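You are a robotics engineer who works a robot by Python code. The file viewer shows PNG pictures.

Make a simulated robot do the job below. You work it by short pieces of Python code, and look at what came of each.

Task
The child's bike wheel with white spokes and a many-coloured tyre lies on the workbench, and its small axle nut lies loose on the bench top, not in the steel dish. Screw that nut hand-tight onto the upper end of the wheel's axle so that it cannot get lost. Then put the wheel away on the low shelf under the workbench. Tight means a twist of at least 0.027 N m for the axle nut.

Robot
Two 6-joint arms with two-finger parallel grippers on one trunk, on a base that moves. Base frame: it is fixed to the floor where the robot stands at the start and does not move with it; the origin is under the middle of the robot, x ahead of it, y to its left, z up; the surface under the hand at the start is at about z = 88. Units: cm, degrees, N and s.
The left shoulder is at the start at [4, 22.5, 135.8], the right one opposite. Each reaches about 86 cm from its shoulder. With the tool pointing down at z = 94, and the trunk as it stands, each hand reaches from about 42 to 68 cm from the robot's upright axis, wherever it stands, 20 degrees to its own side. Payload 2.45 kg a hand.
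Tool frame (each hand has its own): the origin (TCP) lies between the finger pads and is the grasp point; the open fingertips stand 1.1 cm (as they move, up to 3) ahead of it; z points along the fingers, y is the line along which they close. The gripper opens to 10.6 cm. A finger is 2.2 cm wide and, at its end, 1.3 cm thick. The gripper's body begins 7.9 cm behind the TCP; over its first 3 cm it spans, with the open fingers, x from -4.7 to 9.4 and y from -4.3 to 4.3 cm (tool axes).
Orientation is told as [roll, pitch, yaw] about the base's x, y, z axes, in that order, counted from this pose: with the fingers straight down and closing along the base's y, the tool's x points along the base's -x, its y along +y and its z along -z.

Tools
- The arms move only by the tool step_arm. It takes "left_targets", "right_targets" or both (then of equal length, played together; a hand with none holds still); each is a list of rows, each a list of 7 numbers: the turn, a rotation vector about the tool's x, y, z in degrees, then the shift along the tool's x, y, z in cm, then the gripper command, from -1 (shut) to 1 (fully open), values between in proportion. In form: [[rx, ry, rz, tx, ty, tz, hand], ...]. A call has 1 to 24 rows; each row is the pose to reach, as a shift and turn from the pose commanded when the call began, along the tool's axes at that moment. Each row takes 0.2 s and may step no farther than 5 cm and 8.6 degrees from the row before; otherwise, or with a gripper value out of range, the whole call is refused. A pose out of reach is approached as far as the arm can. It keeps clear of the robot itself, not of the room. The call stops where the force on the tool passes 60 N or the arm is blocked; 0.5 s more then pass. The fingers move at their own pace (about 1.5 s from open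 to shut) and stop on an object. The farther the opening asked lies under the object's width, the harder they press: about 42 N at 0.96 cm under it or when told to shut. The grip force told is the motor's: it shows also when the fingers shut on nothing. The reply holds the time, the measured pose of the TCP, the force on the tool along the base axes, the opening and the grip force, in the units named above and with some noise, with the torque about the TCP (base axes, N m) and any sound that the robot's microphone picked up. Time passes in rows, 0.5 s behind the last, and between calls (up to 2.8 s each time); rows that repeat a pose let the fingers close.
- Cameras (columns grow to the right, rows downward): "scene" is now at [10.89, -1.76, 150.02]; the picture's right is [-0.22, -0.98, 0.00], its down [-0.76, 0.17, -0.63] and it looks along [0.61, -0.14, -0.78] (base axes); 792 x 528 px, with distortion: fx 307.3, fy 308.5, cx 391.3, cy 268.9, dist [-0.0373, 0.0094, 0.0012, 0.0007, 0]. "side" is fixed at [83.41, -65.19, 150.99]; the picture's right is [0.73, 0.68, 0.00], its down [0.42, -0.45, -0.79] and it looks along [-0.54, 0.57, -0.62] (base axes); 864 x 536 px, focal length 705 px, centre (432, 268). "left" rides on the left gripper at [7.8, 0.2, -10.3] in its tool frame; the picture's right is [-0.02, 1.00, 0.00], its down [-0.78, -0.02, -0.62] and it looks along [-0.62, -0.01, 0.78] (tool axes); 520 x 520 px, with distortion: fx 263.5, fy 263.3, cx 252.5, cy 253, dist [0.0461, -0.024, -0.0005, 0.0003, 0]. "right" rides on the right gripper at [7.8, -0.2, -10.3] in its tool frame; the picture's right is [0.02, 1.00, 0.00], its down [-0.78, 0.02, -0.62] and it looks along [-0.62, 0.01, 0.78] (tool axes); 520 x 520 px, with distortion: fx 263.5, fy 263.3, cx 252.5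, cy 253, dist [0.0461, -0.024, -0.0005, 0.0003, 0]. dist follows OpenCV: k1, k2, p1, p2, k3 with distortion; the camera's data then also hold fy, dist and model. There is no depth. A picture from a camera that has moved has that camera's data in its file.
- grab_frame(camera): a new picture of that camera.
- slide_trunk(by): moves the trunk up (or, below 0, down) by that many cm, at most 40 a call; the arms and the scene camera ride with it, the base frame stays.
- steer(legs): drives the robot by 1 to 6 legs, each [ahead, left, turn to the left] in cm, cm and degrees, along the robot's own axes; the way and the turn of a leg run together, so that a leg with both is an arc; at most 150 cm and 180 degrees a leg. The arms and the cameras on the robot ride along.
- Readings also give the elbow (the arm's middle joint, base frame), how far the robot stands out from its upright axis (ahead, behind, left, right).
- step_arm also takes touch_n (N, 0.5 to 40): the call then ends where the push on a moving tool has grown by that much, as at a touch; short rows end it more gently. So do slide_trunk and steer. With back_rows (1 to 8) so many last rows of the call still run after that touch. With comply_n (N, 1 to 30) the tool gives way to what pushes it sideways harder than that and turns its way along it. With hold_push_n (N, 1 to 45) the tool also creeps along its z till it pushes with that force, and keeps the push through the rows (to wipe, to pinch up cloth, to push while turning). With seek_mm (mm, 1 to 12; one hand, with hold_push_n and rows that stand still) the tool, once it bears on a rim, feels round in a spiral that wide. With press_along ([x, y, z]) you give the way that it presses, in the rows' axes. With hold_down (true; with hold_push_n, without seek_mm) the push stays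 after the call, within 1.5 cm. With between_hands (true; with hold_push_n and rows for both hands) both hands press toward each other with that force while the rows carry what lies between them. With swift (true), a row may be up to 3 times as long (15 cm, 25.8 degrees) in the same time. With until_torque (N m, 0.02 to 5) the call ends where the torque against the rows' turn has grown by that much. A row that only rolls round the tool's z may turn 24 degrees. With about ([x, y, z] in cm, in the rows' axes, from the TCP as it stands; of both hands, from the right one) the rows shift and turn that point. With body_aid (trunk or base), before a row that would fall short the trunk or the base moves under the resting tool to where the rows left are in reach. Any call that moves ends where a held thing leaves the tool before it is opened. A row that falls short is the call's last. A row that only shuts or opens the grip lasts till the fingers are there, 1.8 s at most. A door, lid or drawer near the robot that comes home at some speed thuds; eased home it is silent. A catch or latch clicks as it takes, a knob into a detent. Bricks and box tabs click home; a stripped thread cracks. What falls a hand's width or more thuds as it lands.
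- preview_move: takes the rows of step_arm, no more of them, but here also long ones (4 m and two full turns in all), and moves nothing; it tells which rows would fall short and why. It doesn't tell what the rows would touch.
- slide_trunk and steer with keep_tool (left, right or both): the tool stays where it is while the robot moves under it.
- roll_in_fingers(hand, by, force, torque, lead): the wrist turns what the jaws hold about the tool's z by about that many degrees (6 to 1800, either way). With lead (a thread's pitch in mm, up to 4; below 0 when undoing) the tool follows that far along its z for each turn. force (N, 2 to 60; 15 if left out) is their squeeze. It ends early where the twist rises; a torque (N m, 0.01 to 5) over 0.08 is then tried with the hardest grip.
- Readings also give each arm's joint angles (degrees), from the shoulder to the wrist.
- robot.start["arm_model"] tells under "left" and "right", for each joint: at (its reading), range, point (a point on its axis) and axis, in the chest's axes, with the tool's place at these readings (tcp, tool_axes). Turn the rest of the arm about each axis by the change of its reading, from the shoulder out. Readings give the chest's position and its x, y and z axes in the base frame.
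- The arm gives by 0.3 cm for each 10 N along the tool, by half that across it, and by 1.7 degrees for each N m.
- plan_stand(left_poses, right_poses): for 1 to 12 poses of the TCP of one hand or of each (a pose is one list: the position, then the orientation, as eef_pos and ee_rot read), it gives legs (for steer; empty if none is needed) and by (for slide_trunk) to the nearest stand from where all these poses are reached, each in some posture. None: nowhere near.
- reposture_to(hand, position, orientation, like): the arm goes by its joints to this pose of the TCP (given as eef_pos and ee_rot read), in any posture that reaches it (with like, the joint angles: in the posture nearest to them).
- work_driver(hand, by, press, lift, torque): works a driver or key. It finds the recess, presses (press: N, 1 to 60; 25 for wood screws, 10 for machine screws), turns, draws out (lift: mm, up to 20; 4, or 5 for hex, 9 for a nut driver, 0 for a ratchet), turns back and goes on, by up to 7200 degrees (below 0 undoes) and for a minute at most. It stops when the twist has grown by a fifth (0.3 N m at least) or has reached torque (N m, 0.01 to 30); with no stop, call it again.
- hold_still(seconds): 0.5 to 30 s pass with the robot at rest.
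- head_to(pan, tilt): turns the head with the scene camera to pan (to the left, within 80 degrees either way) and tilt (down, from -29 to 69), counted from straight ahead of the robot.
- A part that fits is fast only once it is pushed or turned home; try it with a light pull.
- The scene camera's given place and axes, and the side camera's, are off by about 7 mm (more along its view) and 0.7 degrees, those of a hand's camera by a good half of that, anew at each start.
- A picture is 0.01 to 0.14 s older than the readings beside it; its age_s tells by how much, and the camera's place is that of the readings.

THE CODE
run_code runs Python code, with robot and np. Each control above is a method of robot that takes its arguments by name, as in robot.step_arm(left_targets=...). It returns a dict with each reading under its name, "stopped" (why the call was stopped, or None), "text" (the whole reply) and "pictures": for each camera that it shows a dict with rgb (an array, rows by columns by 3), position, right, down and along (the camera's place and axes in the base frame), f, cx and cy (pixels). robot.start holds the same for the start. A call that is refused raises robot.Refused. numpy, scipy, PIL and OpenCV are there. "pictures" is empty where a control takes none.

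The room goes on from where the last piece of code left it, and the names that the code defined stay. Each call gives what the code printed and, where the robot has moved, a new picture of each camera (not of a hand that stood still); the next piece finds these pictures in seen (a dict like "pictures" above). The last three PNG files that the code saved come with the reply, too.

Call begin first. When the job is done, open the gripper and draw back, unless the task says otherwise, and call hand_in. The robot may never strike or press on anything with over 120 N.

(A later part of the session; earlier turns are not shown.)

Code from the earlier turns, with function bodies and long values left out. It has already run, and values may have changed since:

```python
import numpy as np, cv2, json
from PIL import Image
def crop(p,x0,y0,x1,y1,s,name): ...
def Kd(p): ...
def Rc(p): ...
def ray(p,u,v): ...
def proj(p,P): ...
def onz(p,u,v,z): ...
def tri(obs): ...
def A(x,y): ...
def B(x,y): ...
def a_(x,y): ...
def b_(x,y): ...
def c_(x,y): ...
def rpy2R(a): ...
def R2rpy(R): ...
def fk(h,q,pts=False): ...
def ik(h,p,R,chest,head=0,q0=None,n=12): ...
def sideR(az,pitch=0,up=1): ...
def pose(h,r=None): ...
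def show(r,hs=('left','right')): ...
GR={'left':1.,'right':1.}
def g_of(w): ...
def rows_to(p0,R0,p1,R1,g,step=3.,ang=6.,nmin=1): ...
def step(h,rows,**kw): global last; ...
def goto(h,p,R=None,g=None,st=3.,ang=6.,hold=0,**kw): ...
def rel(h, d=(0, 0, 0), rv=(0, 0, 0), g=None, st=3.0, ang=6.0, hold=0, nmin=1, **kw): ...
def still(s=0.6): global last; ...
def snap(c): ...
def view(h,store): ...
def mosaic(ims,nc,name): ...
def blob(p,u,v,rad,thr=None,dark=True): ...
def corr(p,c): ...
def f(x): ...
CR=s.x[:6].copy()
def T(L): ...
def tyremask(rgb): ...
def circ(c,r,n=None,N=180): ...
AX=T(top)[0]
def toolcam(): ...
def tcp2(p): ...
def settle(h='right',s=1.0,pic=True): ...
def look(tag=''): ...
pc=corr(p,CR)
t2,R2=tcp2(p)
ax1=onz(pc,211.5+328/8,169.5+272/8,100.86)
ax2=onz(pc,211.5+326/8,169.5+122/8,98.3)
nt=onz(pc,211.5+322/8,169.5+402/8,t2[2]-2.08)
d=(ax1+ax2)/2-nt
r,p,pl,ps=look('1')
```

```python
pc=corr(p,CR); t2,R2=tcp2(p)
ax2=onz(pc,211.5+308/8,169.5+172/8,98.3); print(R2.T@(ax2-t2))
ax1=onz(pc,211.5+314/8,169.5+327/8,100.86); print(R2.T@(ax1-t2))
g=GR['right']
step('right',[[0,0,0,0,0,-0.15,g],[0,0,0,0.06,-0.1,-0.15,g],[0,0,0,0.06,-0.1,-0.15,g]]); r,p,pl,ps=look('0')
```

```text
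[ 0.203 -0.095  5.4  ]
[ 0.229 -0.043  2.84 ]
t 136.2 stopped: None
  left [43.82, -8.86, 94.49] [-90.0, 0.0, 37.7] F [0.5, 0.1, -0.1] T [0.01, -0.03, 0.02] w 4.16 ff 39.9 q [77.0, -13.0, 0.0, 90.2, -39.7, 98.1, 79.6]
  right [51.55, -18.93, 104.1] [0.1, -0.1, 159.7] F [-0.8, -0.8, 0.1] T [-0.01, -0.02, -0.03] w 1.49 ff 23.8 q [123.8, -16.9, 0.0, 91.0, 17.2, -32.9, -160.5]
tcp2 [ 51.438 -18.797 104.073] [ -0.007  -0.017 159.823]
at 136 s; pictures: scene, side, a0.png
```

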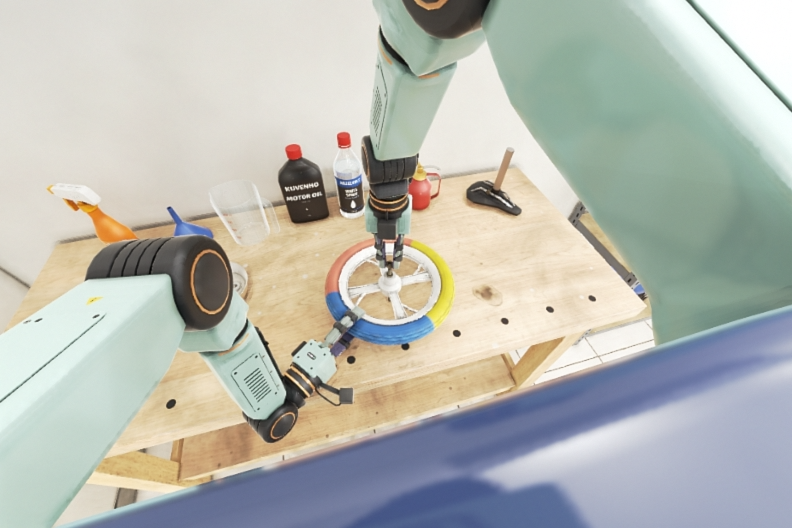

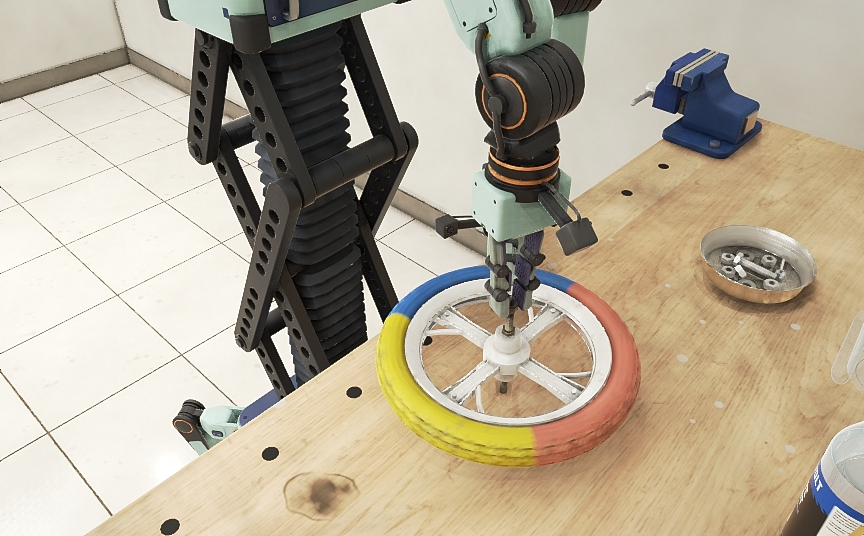

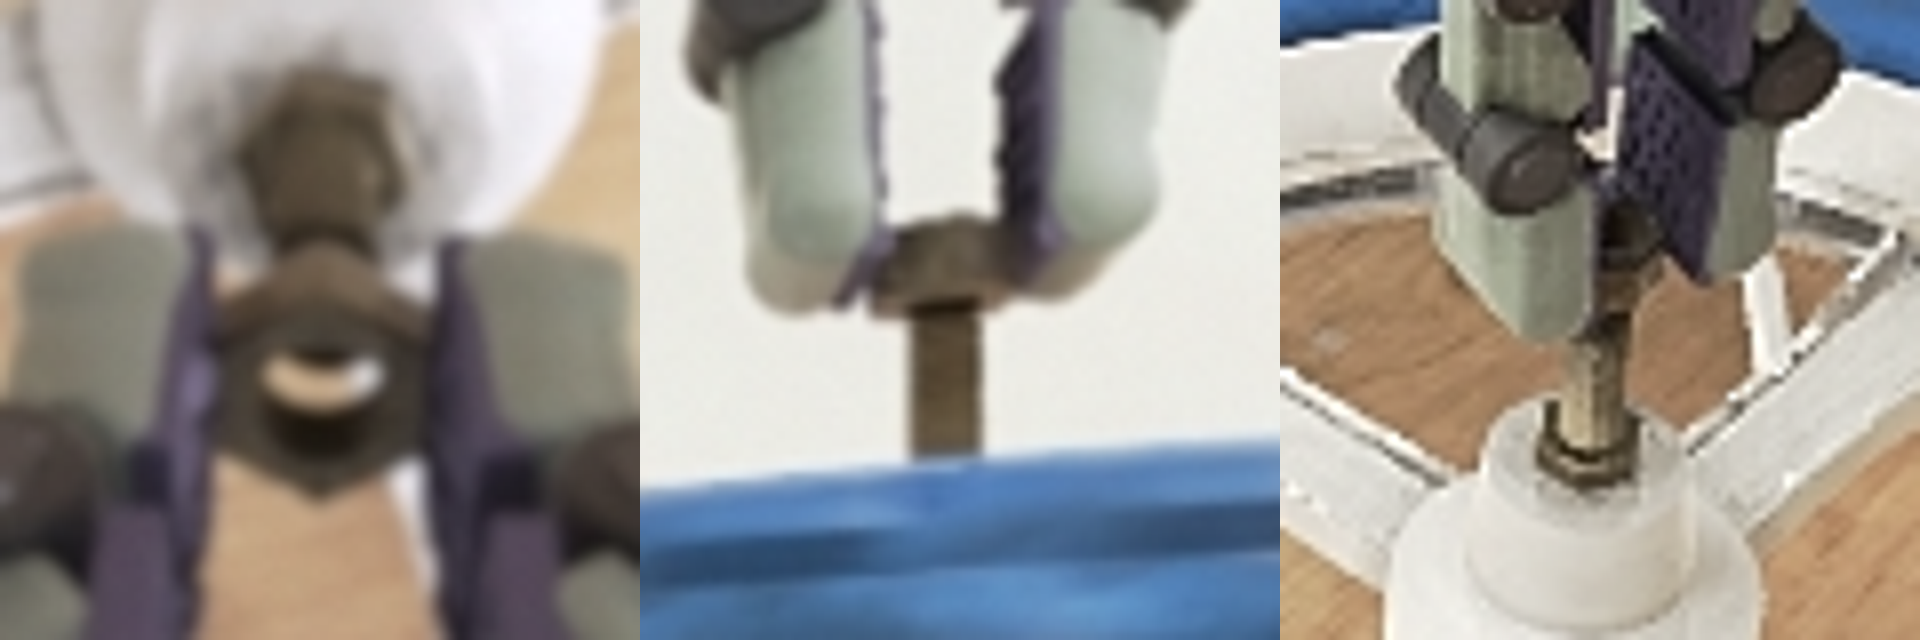

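```python
step('right',[[0,0,0,0.11,0,0,g]]*2); r,p,pl,ps=look('0')
r=step('right',[[0,0,0,0,0,0,g]]*12,hold_push_n=4); show(r,['right']); r,p,pl,ps=look('1')
```

```text
t 137.8 stopped: None
  left [43.82, -8.86, 94.49] [-90.0, 0.0, 37.7] F [-0.4, -0.8, 0.2] T [0.02, -0.01, 0.04] w 4.16 ff 39.7 q [77.0, -13.0, 0.0, 90.2, -39.7, 98.1, 79.6]
  right [51.74, -18.88, 103.9] [0.1, -0.1, 159.7] F [0.0, 0.2, -0.8] T [-0.01, 0.02, 0.03] w 1.49 ff 24.0 q [123.6, -16.7, 0.0, 90.5, 16.7, -33.2, -160.3]
tcp2 [ 51.607 -18.816 104.009] [  0.074   0.015 159.842]
t 140.4 stopped: None
  right [51.8, -18.75, 103.86] [0.1, -0.1, 159.7] F [0.2, 0.2, 4.3] T [0.03, 0.08, -0.05] w 1.49 ff 24.0 q [123.2, -16.6, 0.0, 90.1, 16.5, -33.1, -160.1]
  > right joints allow a turn about the tool's z of: [330.0, -10.0]
t 141.4 stopped: None
  left [43.81, -8.87, 94.5] [-90.0, 0.0, 37.7] F [0.9, -0.1, -0.4] T [0.01, 0.03, 0.07] w 4.16 ff 39.9 q [77.0, -13.1, 0.0, 90.2, -39.6, 98.1, 79.6]
  right [51.8, -18.76, 103.86] [0.1, -0.1, 159.7] F [-0.3, -0.3, 4.5] T [-0.03, 0.06, -0.02] w 1.49 ff 23.8 q [123.2, -16.6, 0.0, 90.1, 16.5, -33.1, -160.1]
tcp2 [ 51.741 -18.876 103.82 ] [  0.059  -0.069 159.906]
at 141 s; pictures: scene, side, a0.png, a1.png
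```

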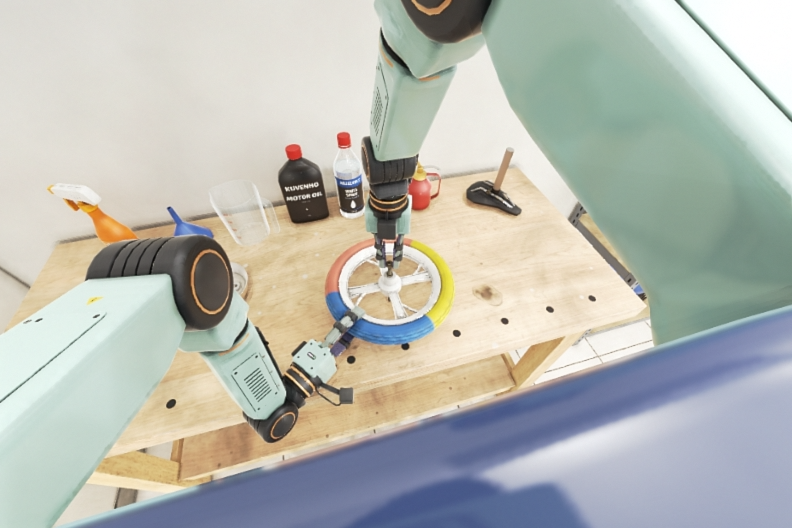

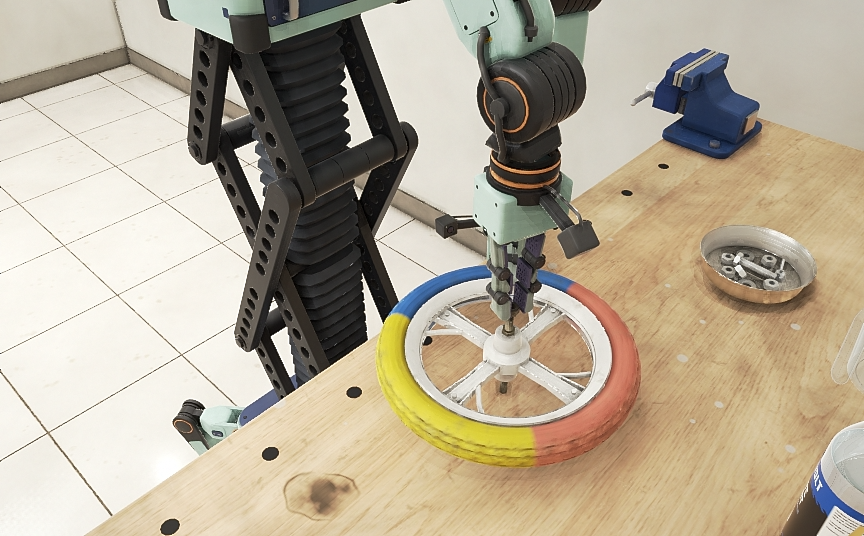

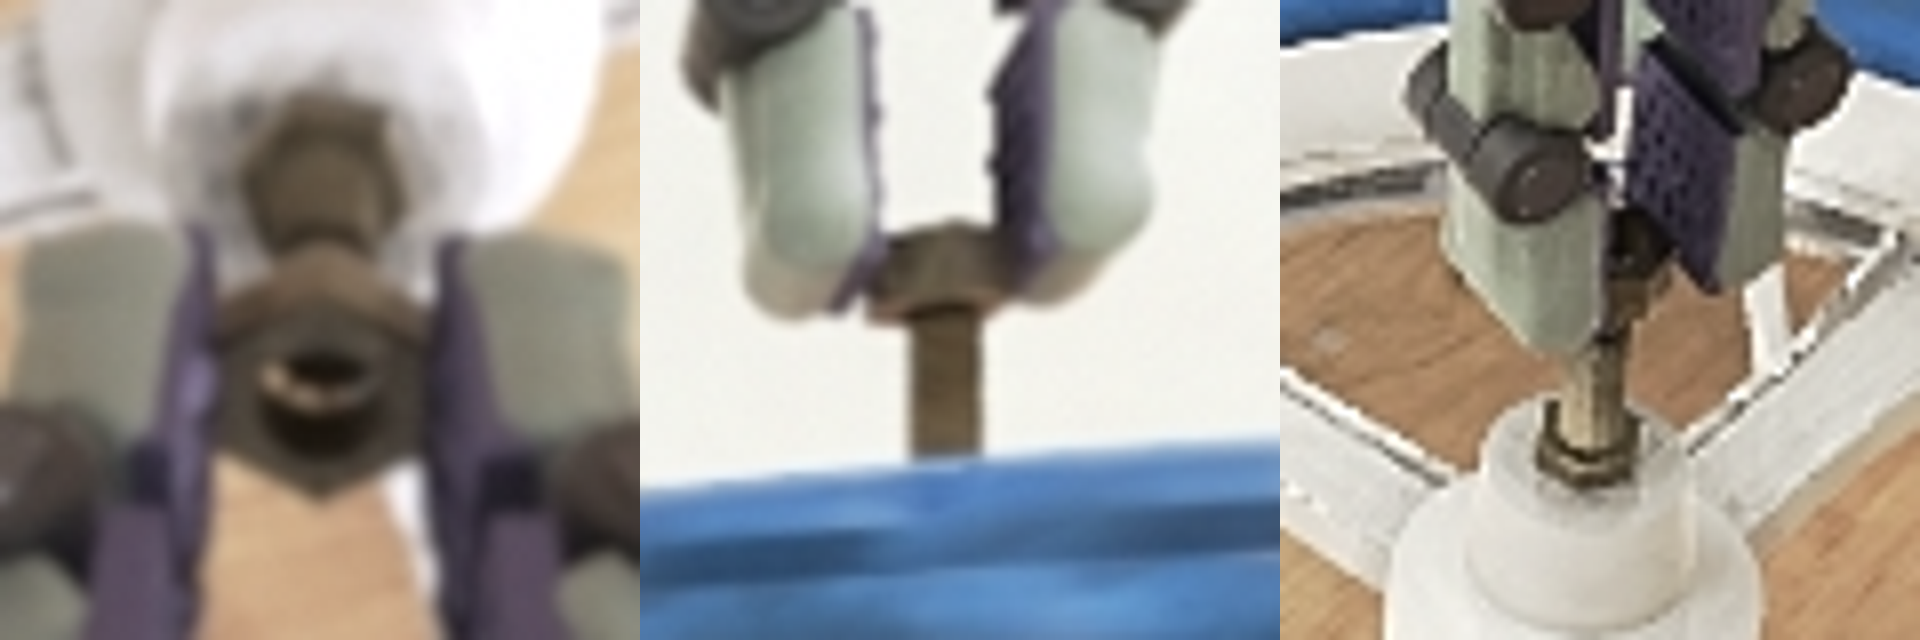

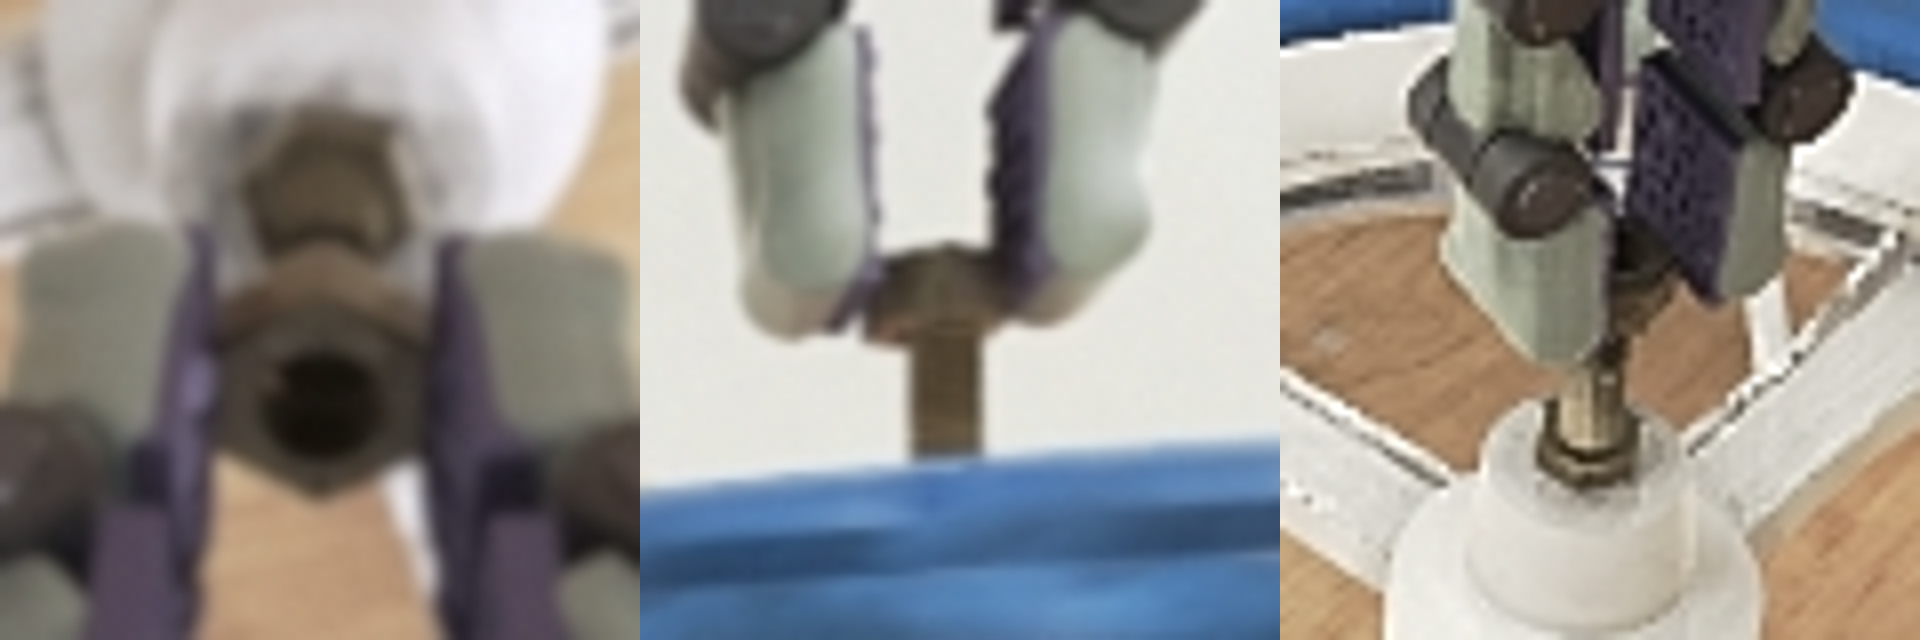

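```python
step('right',[[0,0,0,-0.04,0.05,0,g]]*2)
for k in range(2):
    r=step('right',[[0,0,8*i,0,0,0,g] for i in range(1,21)],hold_push_n=4,about=[0.06,0,0],until_torque=0.2); show(r,['right']); r0=r
    r,p,pl,ps=look(str(k))
    if r0['stopped']: break
```

```text
t 146.5 stopped: None
  right [51.72, -18.81, 102.29] [-0.1, 0.3, -0.4] F [-3.8, 1.1, 3.6] T [-0.01, 0.08, 0.02] w 1.51 ff 24.0 q [121.1, -16.2, 0.0, 89.2, 16.0, -32.1, 0.3]
  > right joints allow a turn about the tool's z of: [170.0, -170.0]
t 147.5 stopped: None
  left [43.82, -8.89, 94.53] [-90.0, 0.1, 37.9] F [1.8, -0.3, 0.5] T [-0.04, 0.16, 0.16] w 4.16 ff 39.7 q [77.1, -13.2, 0.0, 90.3, -39.3, 98.1, 79.8]
  right [51.72, -18.81, 102.29] [0.0, 0.2, -0.4] F [-4.0, 1.4, 4.6] T [0.05, 0.09, 0.01] w 1.51 ff 24.5 q [121.1, -16.2, 0.0, 89.3, 16.0, -32.1, 0.3]
tcp2 [ 51.664 -18.874 102.439] [ 0.097  0.31  -0.337]
t 152.2 stopped: None
  right [51.69, -18.8, 102.27] [-0.3, 0.0, -160.4] F [-1.8, 0.7, 4.0] T [-0.01, 0.09, 0.02] w 1.47 ff 23.9 q [121.1, -16.2, 0.0, 89.6, 16.6, -31.6, 159.8]
  > right joints allow a turn about the tool's z of: [10.0, -330.0]
t 153.2 stopped: None
  left [43.82, -8.88, 94.51] [-89.9, 0.1, 37.8] F [0.7, -0.3, -0.9] T [-0.06, 0.05, 0.09] w 4.16 ff 39.9 q [77.1, -13.1, 0.0, 90.3, -39.5, 98.1, 79.7]
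  right [51.69, -18.8, 102.27] [-0.3, 0.0, -160.5] F [-1.1, 0.3, 3.9] T [-0.05, 0.07, 0.03] w 1.5 ff 24.5 q [121.1, -16.2, 0.0, 89.6, 16.6, -31.6, 159.9]
tcp2 [ 51.393 -18.897 102.426] [  -0.347    0.026 -160.446]
at 153 s; pictures: scene, right, side, a0.png, a1.png
```

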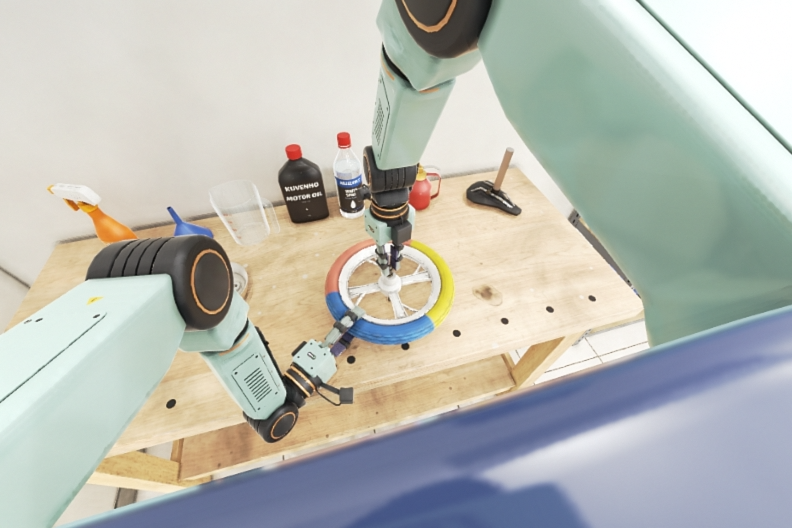

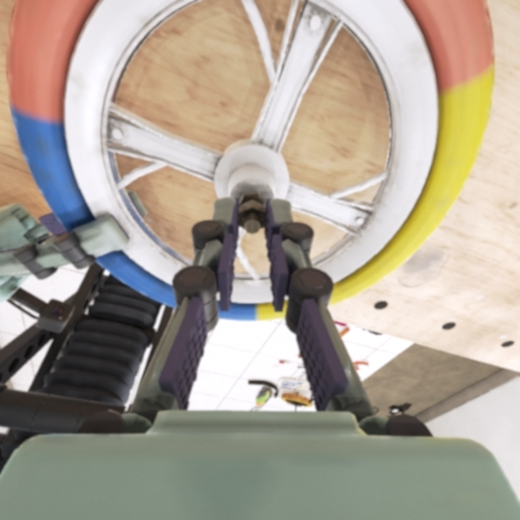

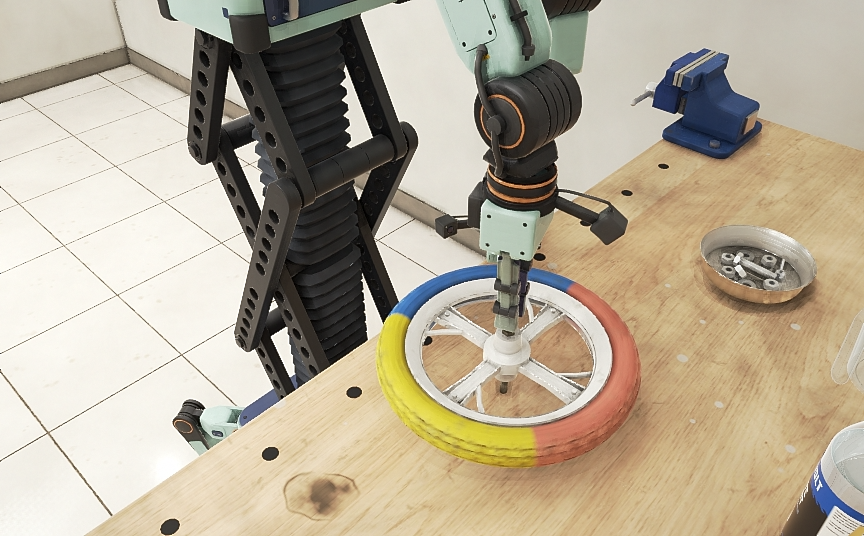

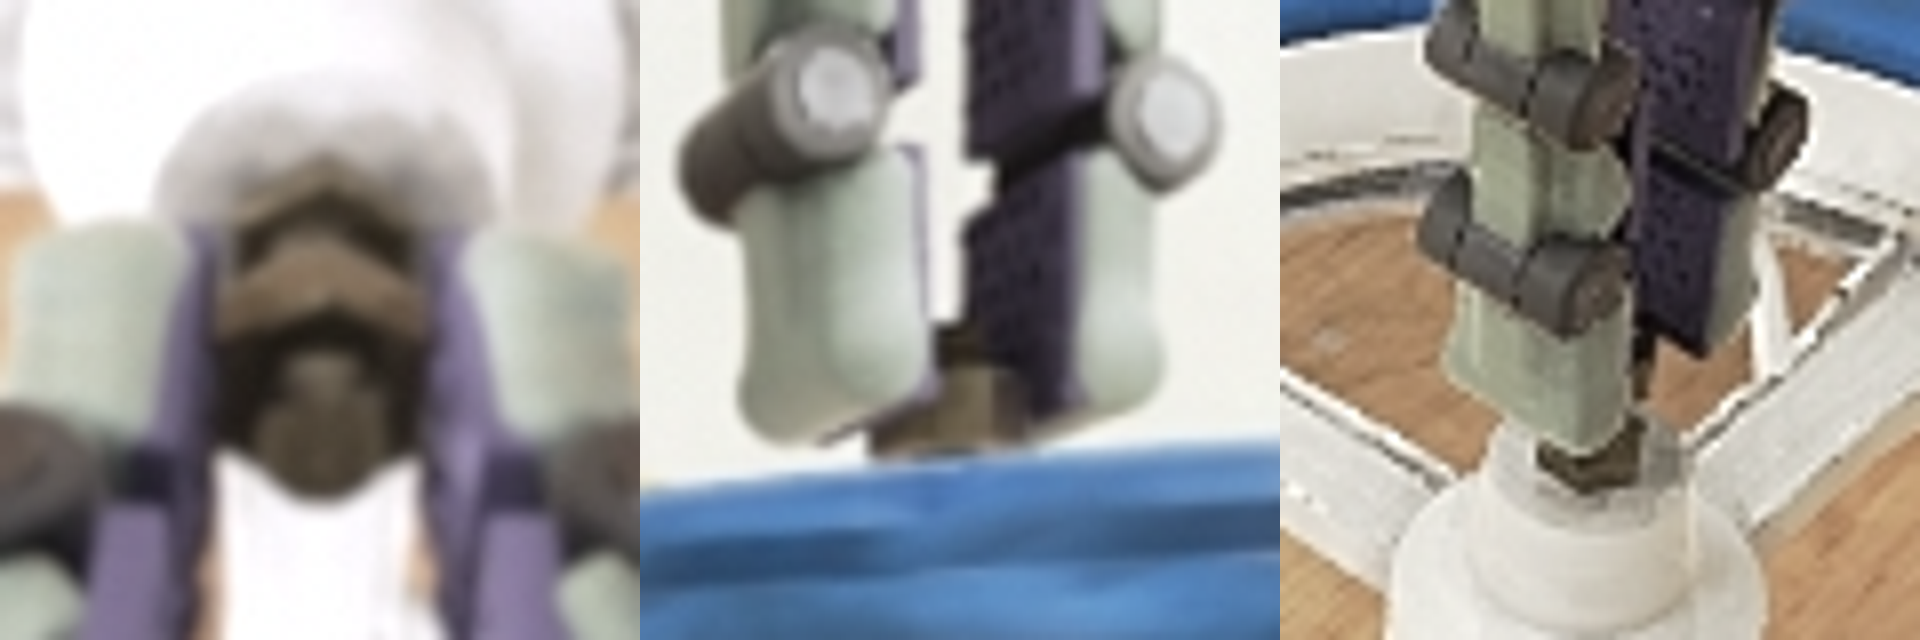

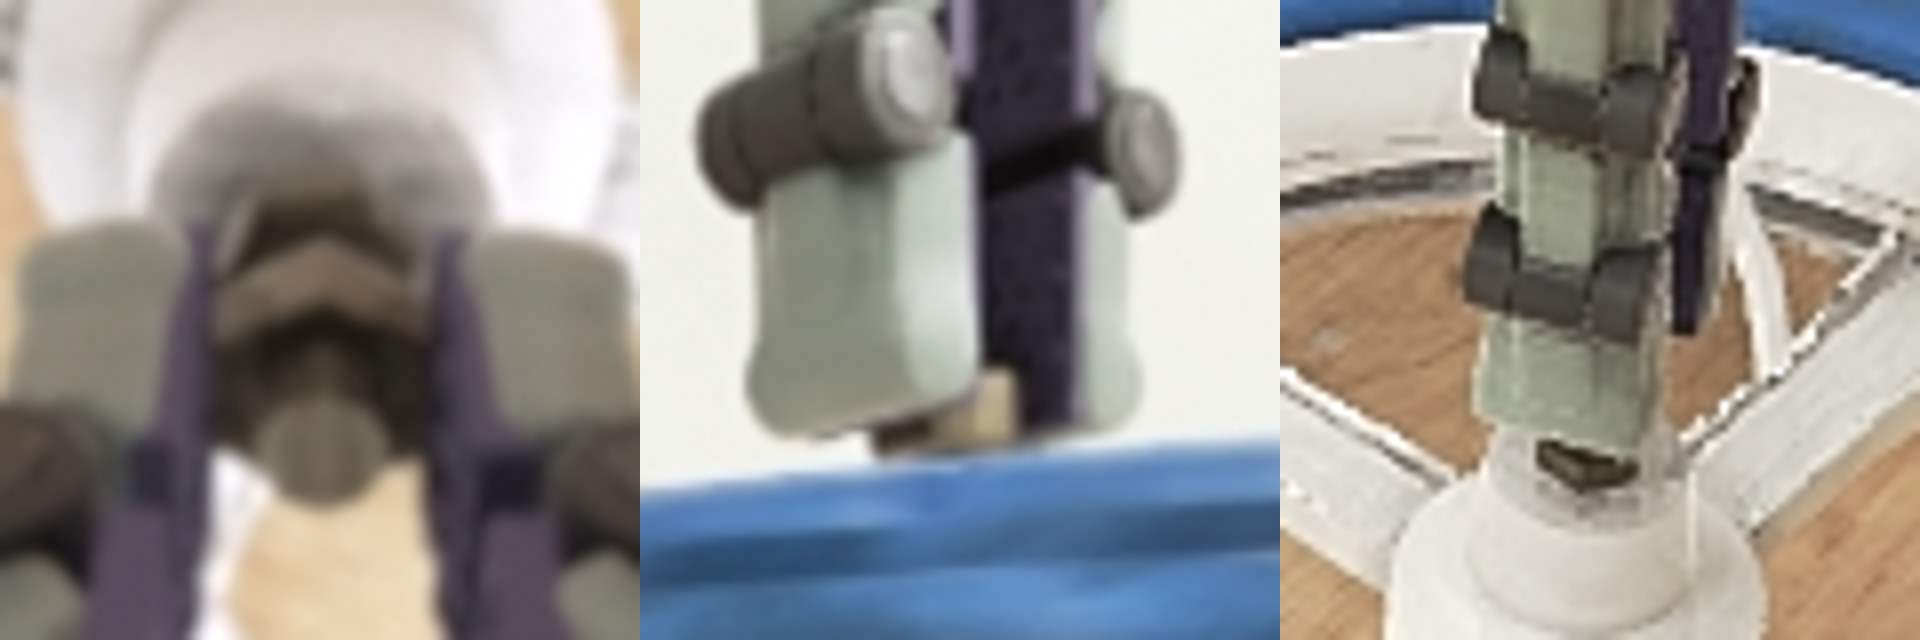

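```python
for k in range(4):
    step('right',[[0,0,0,0,0,-0.08,g]]); r,p=settle(); print(r['right_eef_pos'],tcp2(p)[0].round(2),r['right_wrist_force'],r['left_wrist_force'],r['stopped'])
    if r['right_wrist_force'][2]<-2: break
r,p,pl,ps=look('0')
```

```text
[51.65, -18.84, 102.27] [ 51.36 -18.94 102.43] [-0.9, 2.4, 3.2] [0.7, -1.1, -0.2] None
[51.58, -18.93, 102.34] [ 51.54 -18.89 102.43] [0.1, 3.3, 0.2] [0.8, -1.9, 0.8] None
[51.61, -18.9, 102.34] [ 51.63 -19.05 102.41] [-0.4, 3.9, -1.7] [1.0, -1.5, 0.9] None
[51.63, -18.89, 102.35] [ 51.64 -19.04 102.42] [-1.2, 2.0, -4.3] [0.8, -0.4, 1.8] None
t 159.8 stopped: None
  left [43.84, -8.87, 94.52] [-89.9, 0.1, 37.6] F [0.1, -0.8, 1.4] T [0.01, 0.01, -0.02] w 4.16 ff 39.8 q [77.1, -13.0, 0.0, 90.3, -39.7, 98.0, 79.6]
  right [51.63, -18.89, 102.35] [-0.1, -0.2, -160.2] F [-0.8, 2.2, -4.8] T [0.08, 0.03, 0.0] w 1.5 ff 23.8 q [121.2, -16.3, 0.0, 89.6, 16.2, -31.8, 160.0]
tcp2 [ 51.647 -19.036 102.414] [  -0.086   -0.245 -160.145]
at 160 s; pictures: scene, side, a0.png
```

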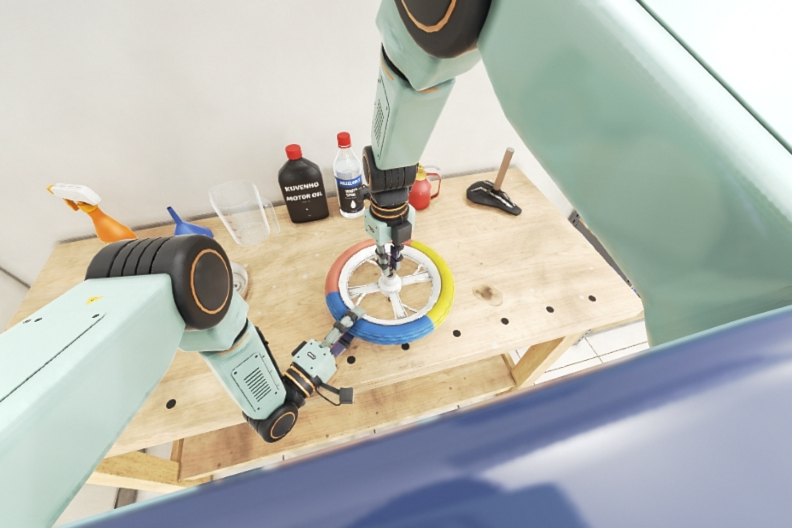

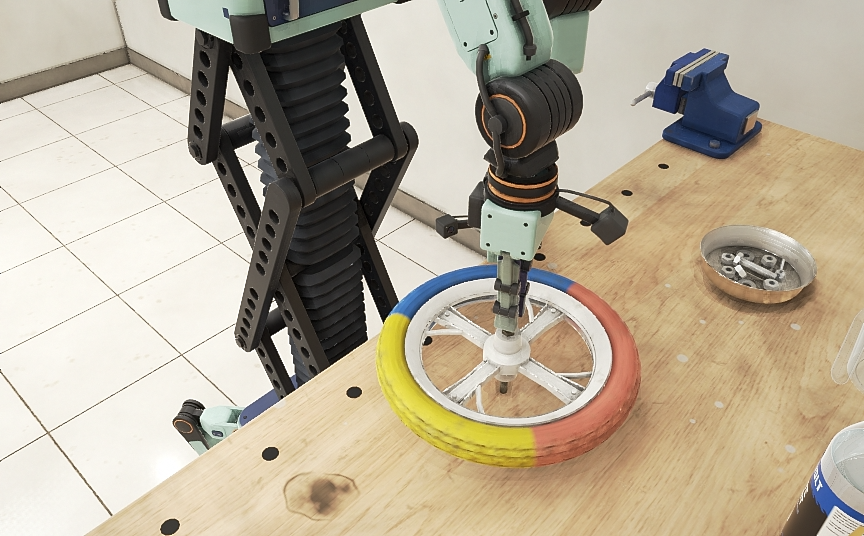

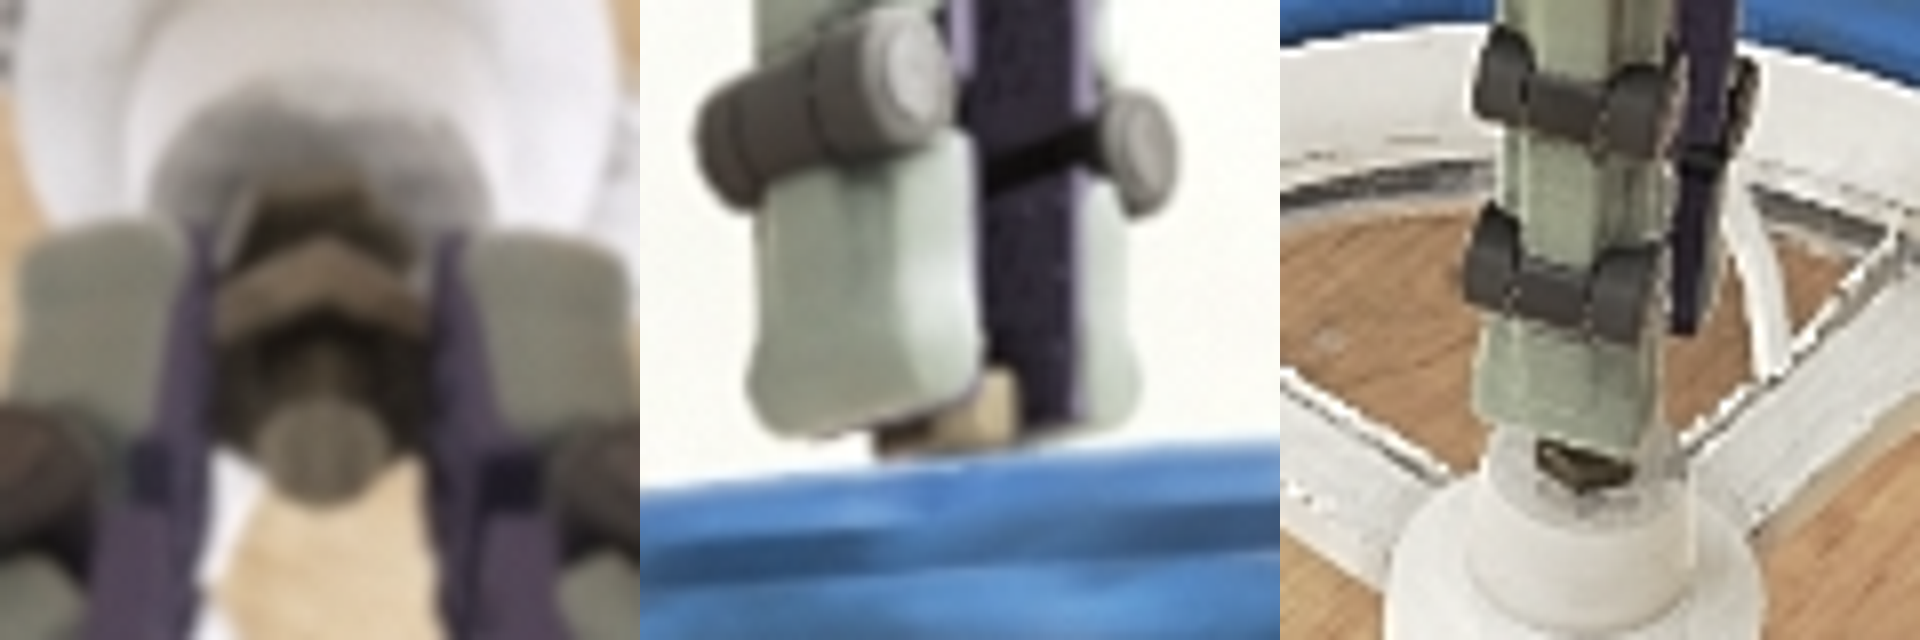

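```python
rel('right',[-0.01,0.03,-0.15])
go=g_of(2.4)
step('right',[[0,0,0,0,0,0,go]]*3)
r=step('right',[[0,0,-8.18*i,0,0,0,go] for i in range(1,23)]); show(r,['right'])
r,p,pl,ps=look('0'); pl_a=pl
last=robot.roll_in_fingers(hand='right',by=720,force=12,torque=0.06,lead=1.25); show(last); print([k for k in last if not k.startswith(('left','right'))])
r,p,pl,ps=look('1')
```

```text
t 166.7 stopped: None
  right [51.79, -18.76, 102.45] [0.1, -0.2, 20.0] F [0.2, -0.1, -0.3] T [-0.01, 0.04, -0.02] w 2.46 ff 0.1 q [121.2, -16.3, 0.0, 89.6, 16.4, -31.6, -20.3]
  > right joints allow a turn about the tool's z of: [190.0, -150.0]
t 167.7 stopped: None
  left [43.83, -8.87, 94.49] [-90.0, 0.1, 37.7] F [1.2, -0.6, -0.3] T [0.03, -0.03, 0.01] w 4.16 ff 39.7 q [77.0, -13.0, 0.0, 90.2, -39.7, 98.1, 79.6]
  right [51.79, -18.76, 102.45] [0.1, -0.1, 20.0] F [-0.6, 1.3, 1.1] T [0.02, 0.01, 0.02] w 2.46 ff 0.0 q [121.2, -16.3, 0.0, 89.6, 16.4, -31.6, -20.2]
tcp2 [ 51.68  -18.907 102.531] [ 0.085 -0.073 19.922]
t 213.9 stopped: None
  left [43.84, -8.88, 94.48] [-90.0, 0.1, 37.7] F [0.4, -0.6, -0.7] T [-0.02, -0.04, 0.06] w 4.16 ff 39.3 q [77.0, -13.0, 0.0, 90.2, -39.7, 98.1, 79.6]
  right [51.51, -18.8, 102.16] [-0.5, -0.1, 20.0] F [0.1, -0.1, 0.4] T [-0.01, -0.02, 0.01] w 2.3 ff 0.0 q [121.1, -16.8, 0.0, 90.0, 16.0, -30.7, -19.8]
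  > fingers rolled: 720.0
  > strokes: 6
['stopped', 'text', 'time', 'trunk travel left (down, up)', 'robot x, y, heading', 'stands out', 'chest position', 'chest axes', 'head pan, tilt', 'fingers rolled', 'strokes', 'pictures']
t 214.9 stopped: None
  left [43.84, -8.88, 94.48] [-90.0, 0.1, 37.7] F [-0.8, -0.7, -0.3] T [-0.01, -0.04, 0.02] w 4.16 ff 39.8 q [77.0, -13.0, 0.0, 90.2, -39.7, 98.1, 79.6]
  right [51.52, -18.8, 102.16] [-0.5, -0.1, 20.0] F [1.0, -0.5, -0.2] T [-0.04, 0.0, -0.01] w 2.3 ff 0.1 q [121.1, -16.8, 0.0, 90.0, 16.0, -30.7, -19.8]
tcp2 [ 51.613 -18.983 102.12 ] [-0.602 -0.224 20.012]
at 215 s; pictures: scene, right, side, a0.png, a1.png
```

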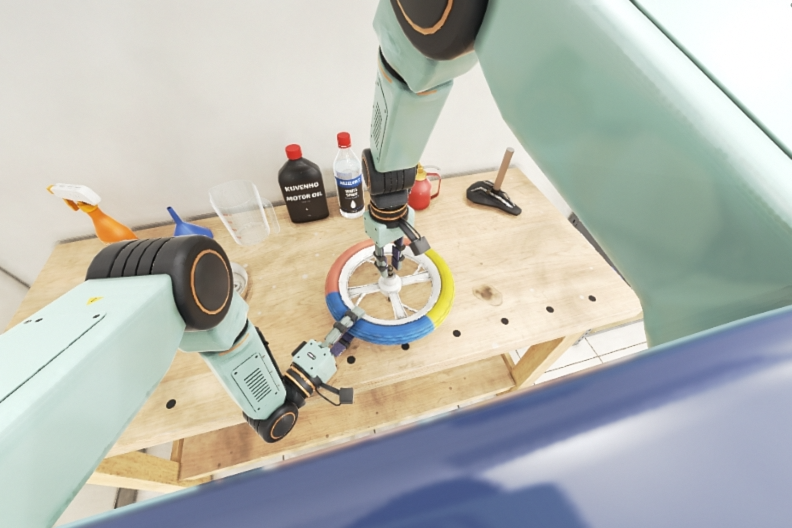

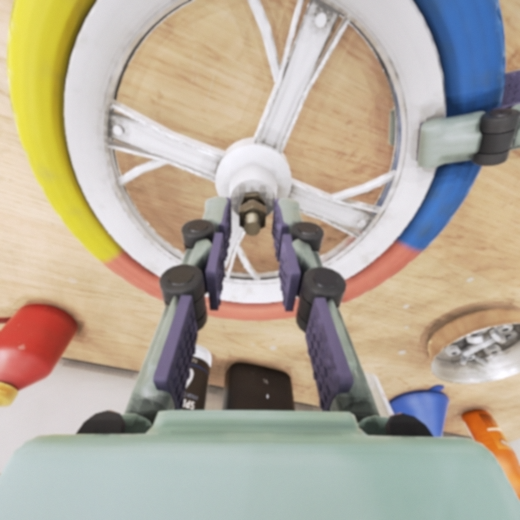

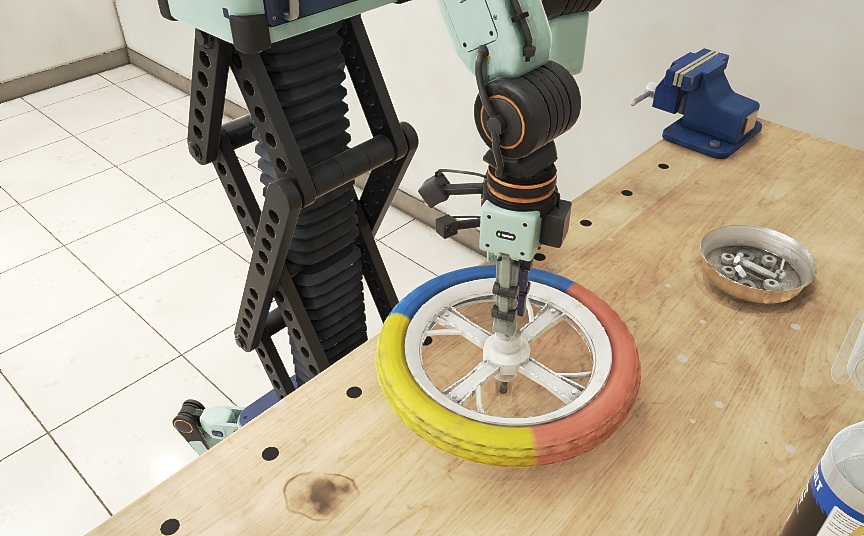

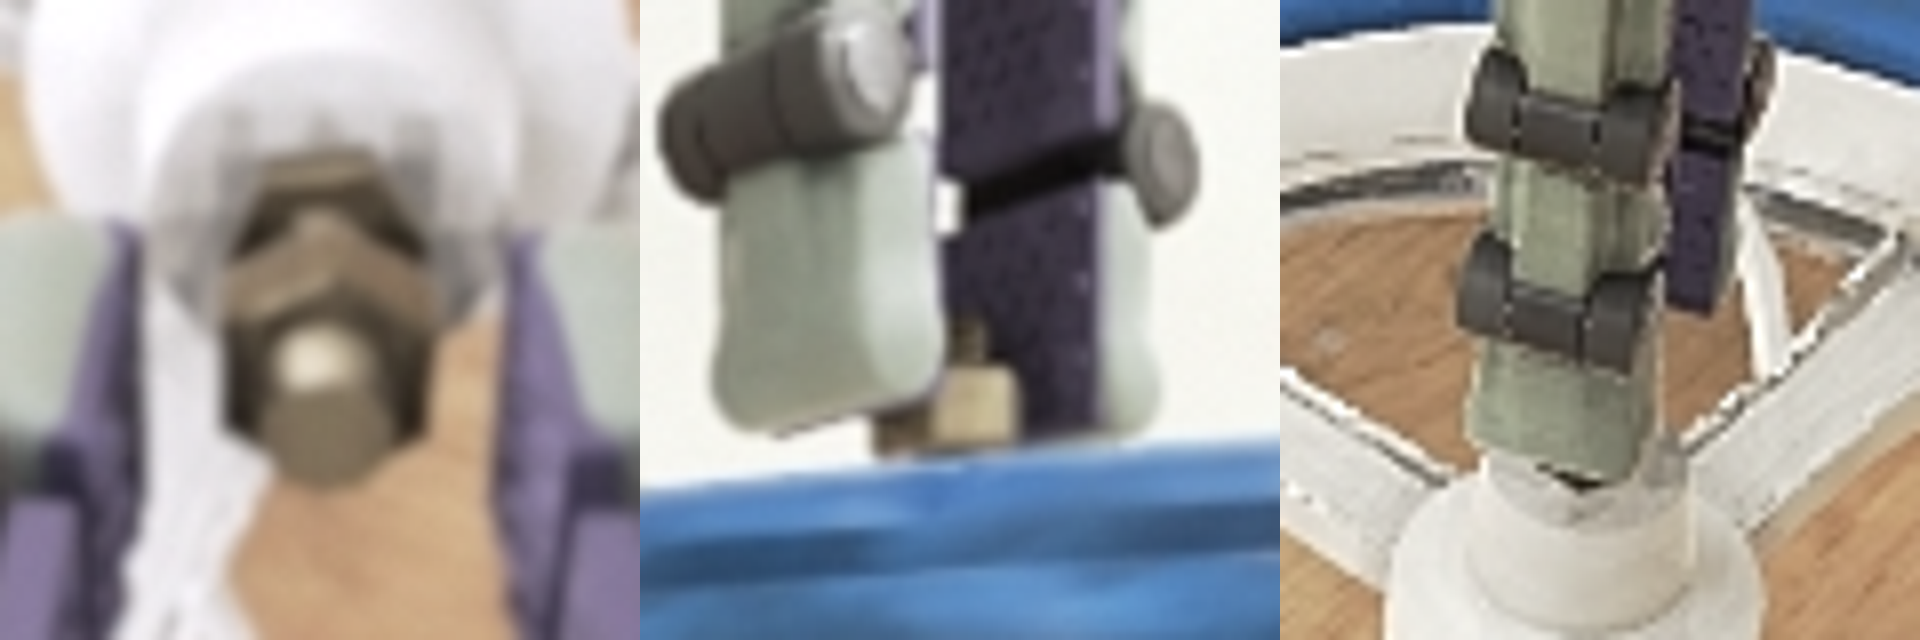

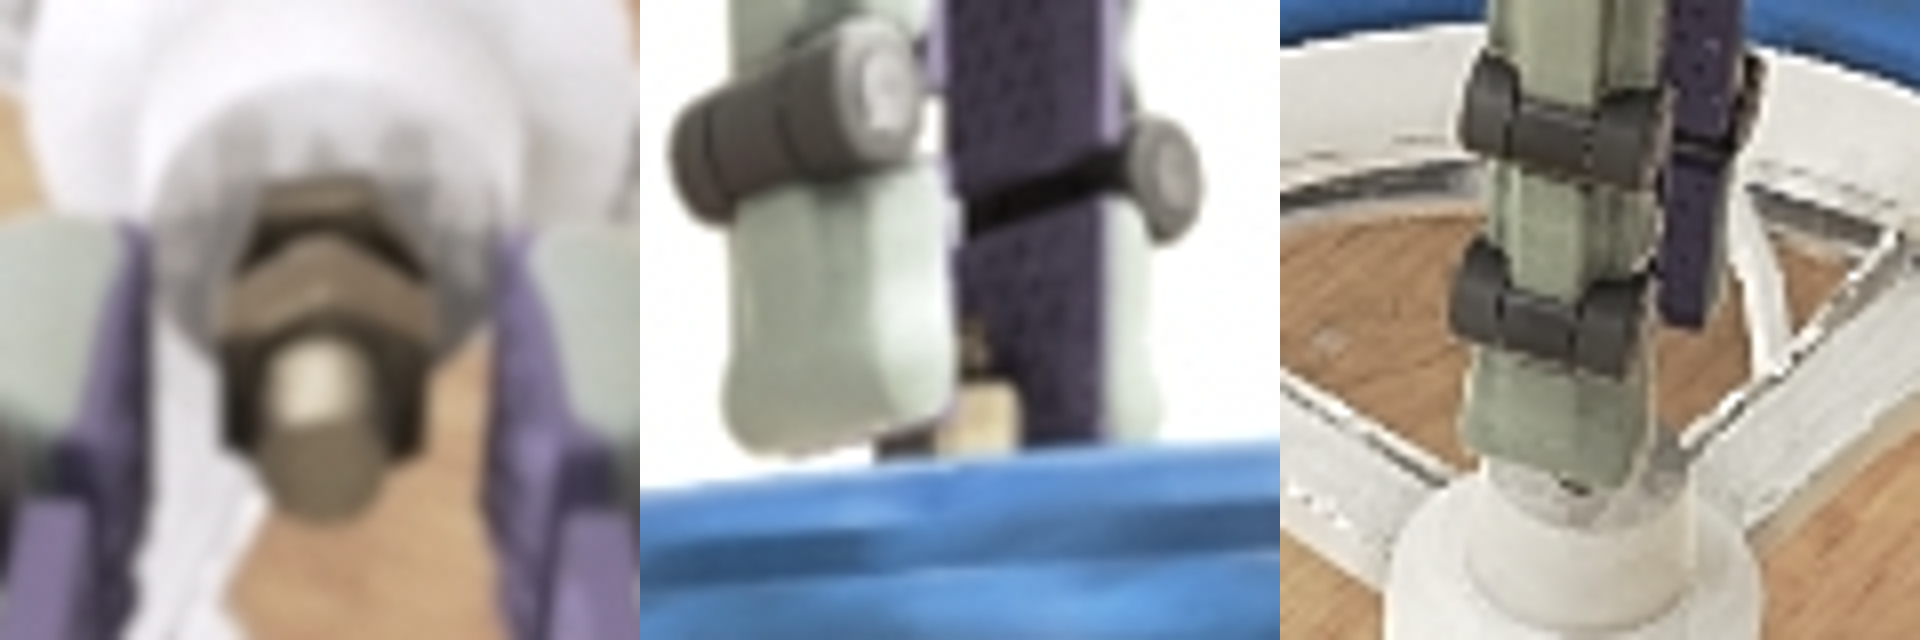

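```python
rel('right',[0,0,0.03],rv=[0.4,0.1,0],about=[0,0,2.5])
last=robot.roll_in_fingers(hand='right',by=1800,force=12,torque=0.06,lead=1.0); show(last)
r,p,pl,ps=look('1')
```

```text
t 276.1 stopped: None
  left [43.85, -8.87, 94.48] [-90.0, 0.1, 37.8] F [0.6, -0.2, -0.5] T [0.02, -0.05, 0.11] w 4.11 ff 39.8 q [77.0, -13.1, 0.0, 90.2, -39.5, 98.1, 79.5]
  right [51.64, -18.96, 102.2] [-0.5, -0.7, -150.2] F [0.1, 0.2, 0.4] T [0.01, 0.01, -0.02] w 2.3 ff 0.1 q [120.7, -16.2, 0.0, 88.8, 15.8, -32.6, 150.4]
  > fingers rolled: 1070.0
  > strokes: 7
t 277.1 stopped: None
  left [43.85, -8.87, 94.48] [-90.0, 0.1, 37.8] F [1.0, 0.5, -0.5] T [0.06, -0.04, 0.07] w 4.11 ff 39.4 q [77.0, -13.1, 0.0, 90.2, -39.5, 98.1, 79.5]
  right [51.63, -18.95, 102.19] [-0.5, -0.7, -150.2] F [1.5, -0.7, 0.0] T [0.04, -0.01, -0.02] w 2.3 ff 0.1 q [120.7, -16.2, 0.0, 88.8, 15.8, -32.6, 150.4]
tcp2 [ 51.465 -18.803 102.242] [  -0.527   -0.742 -150.222]
at 277 s; pictures: scene, right, side, a1.png
```

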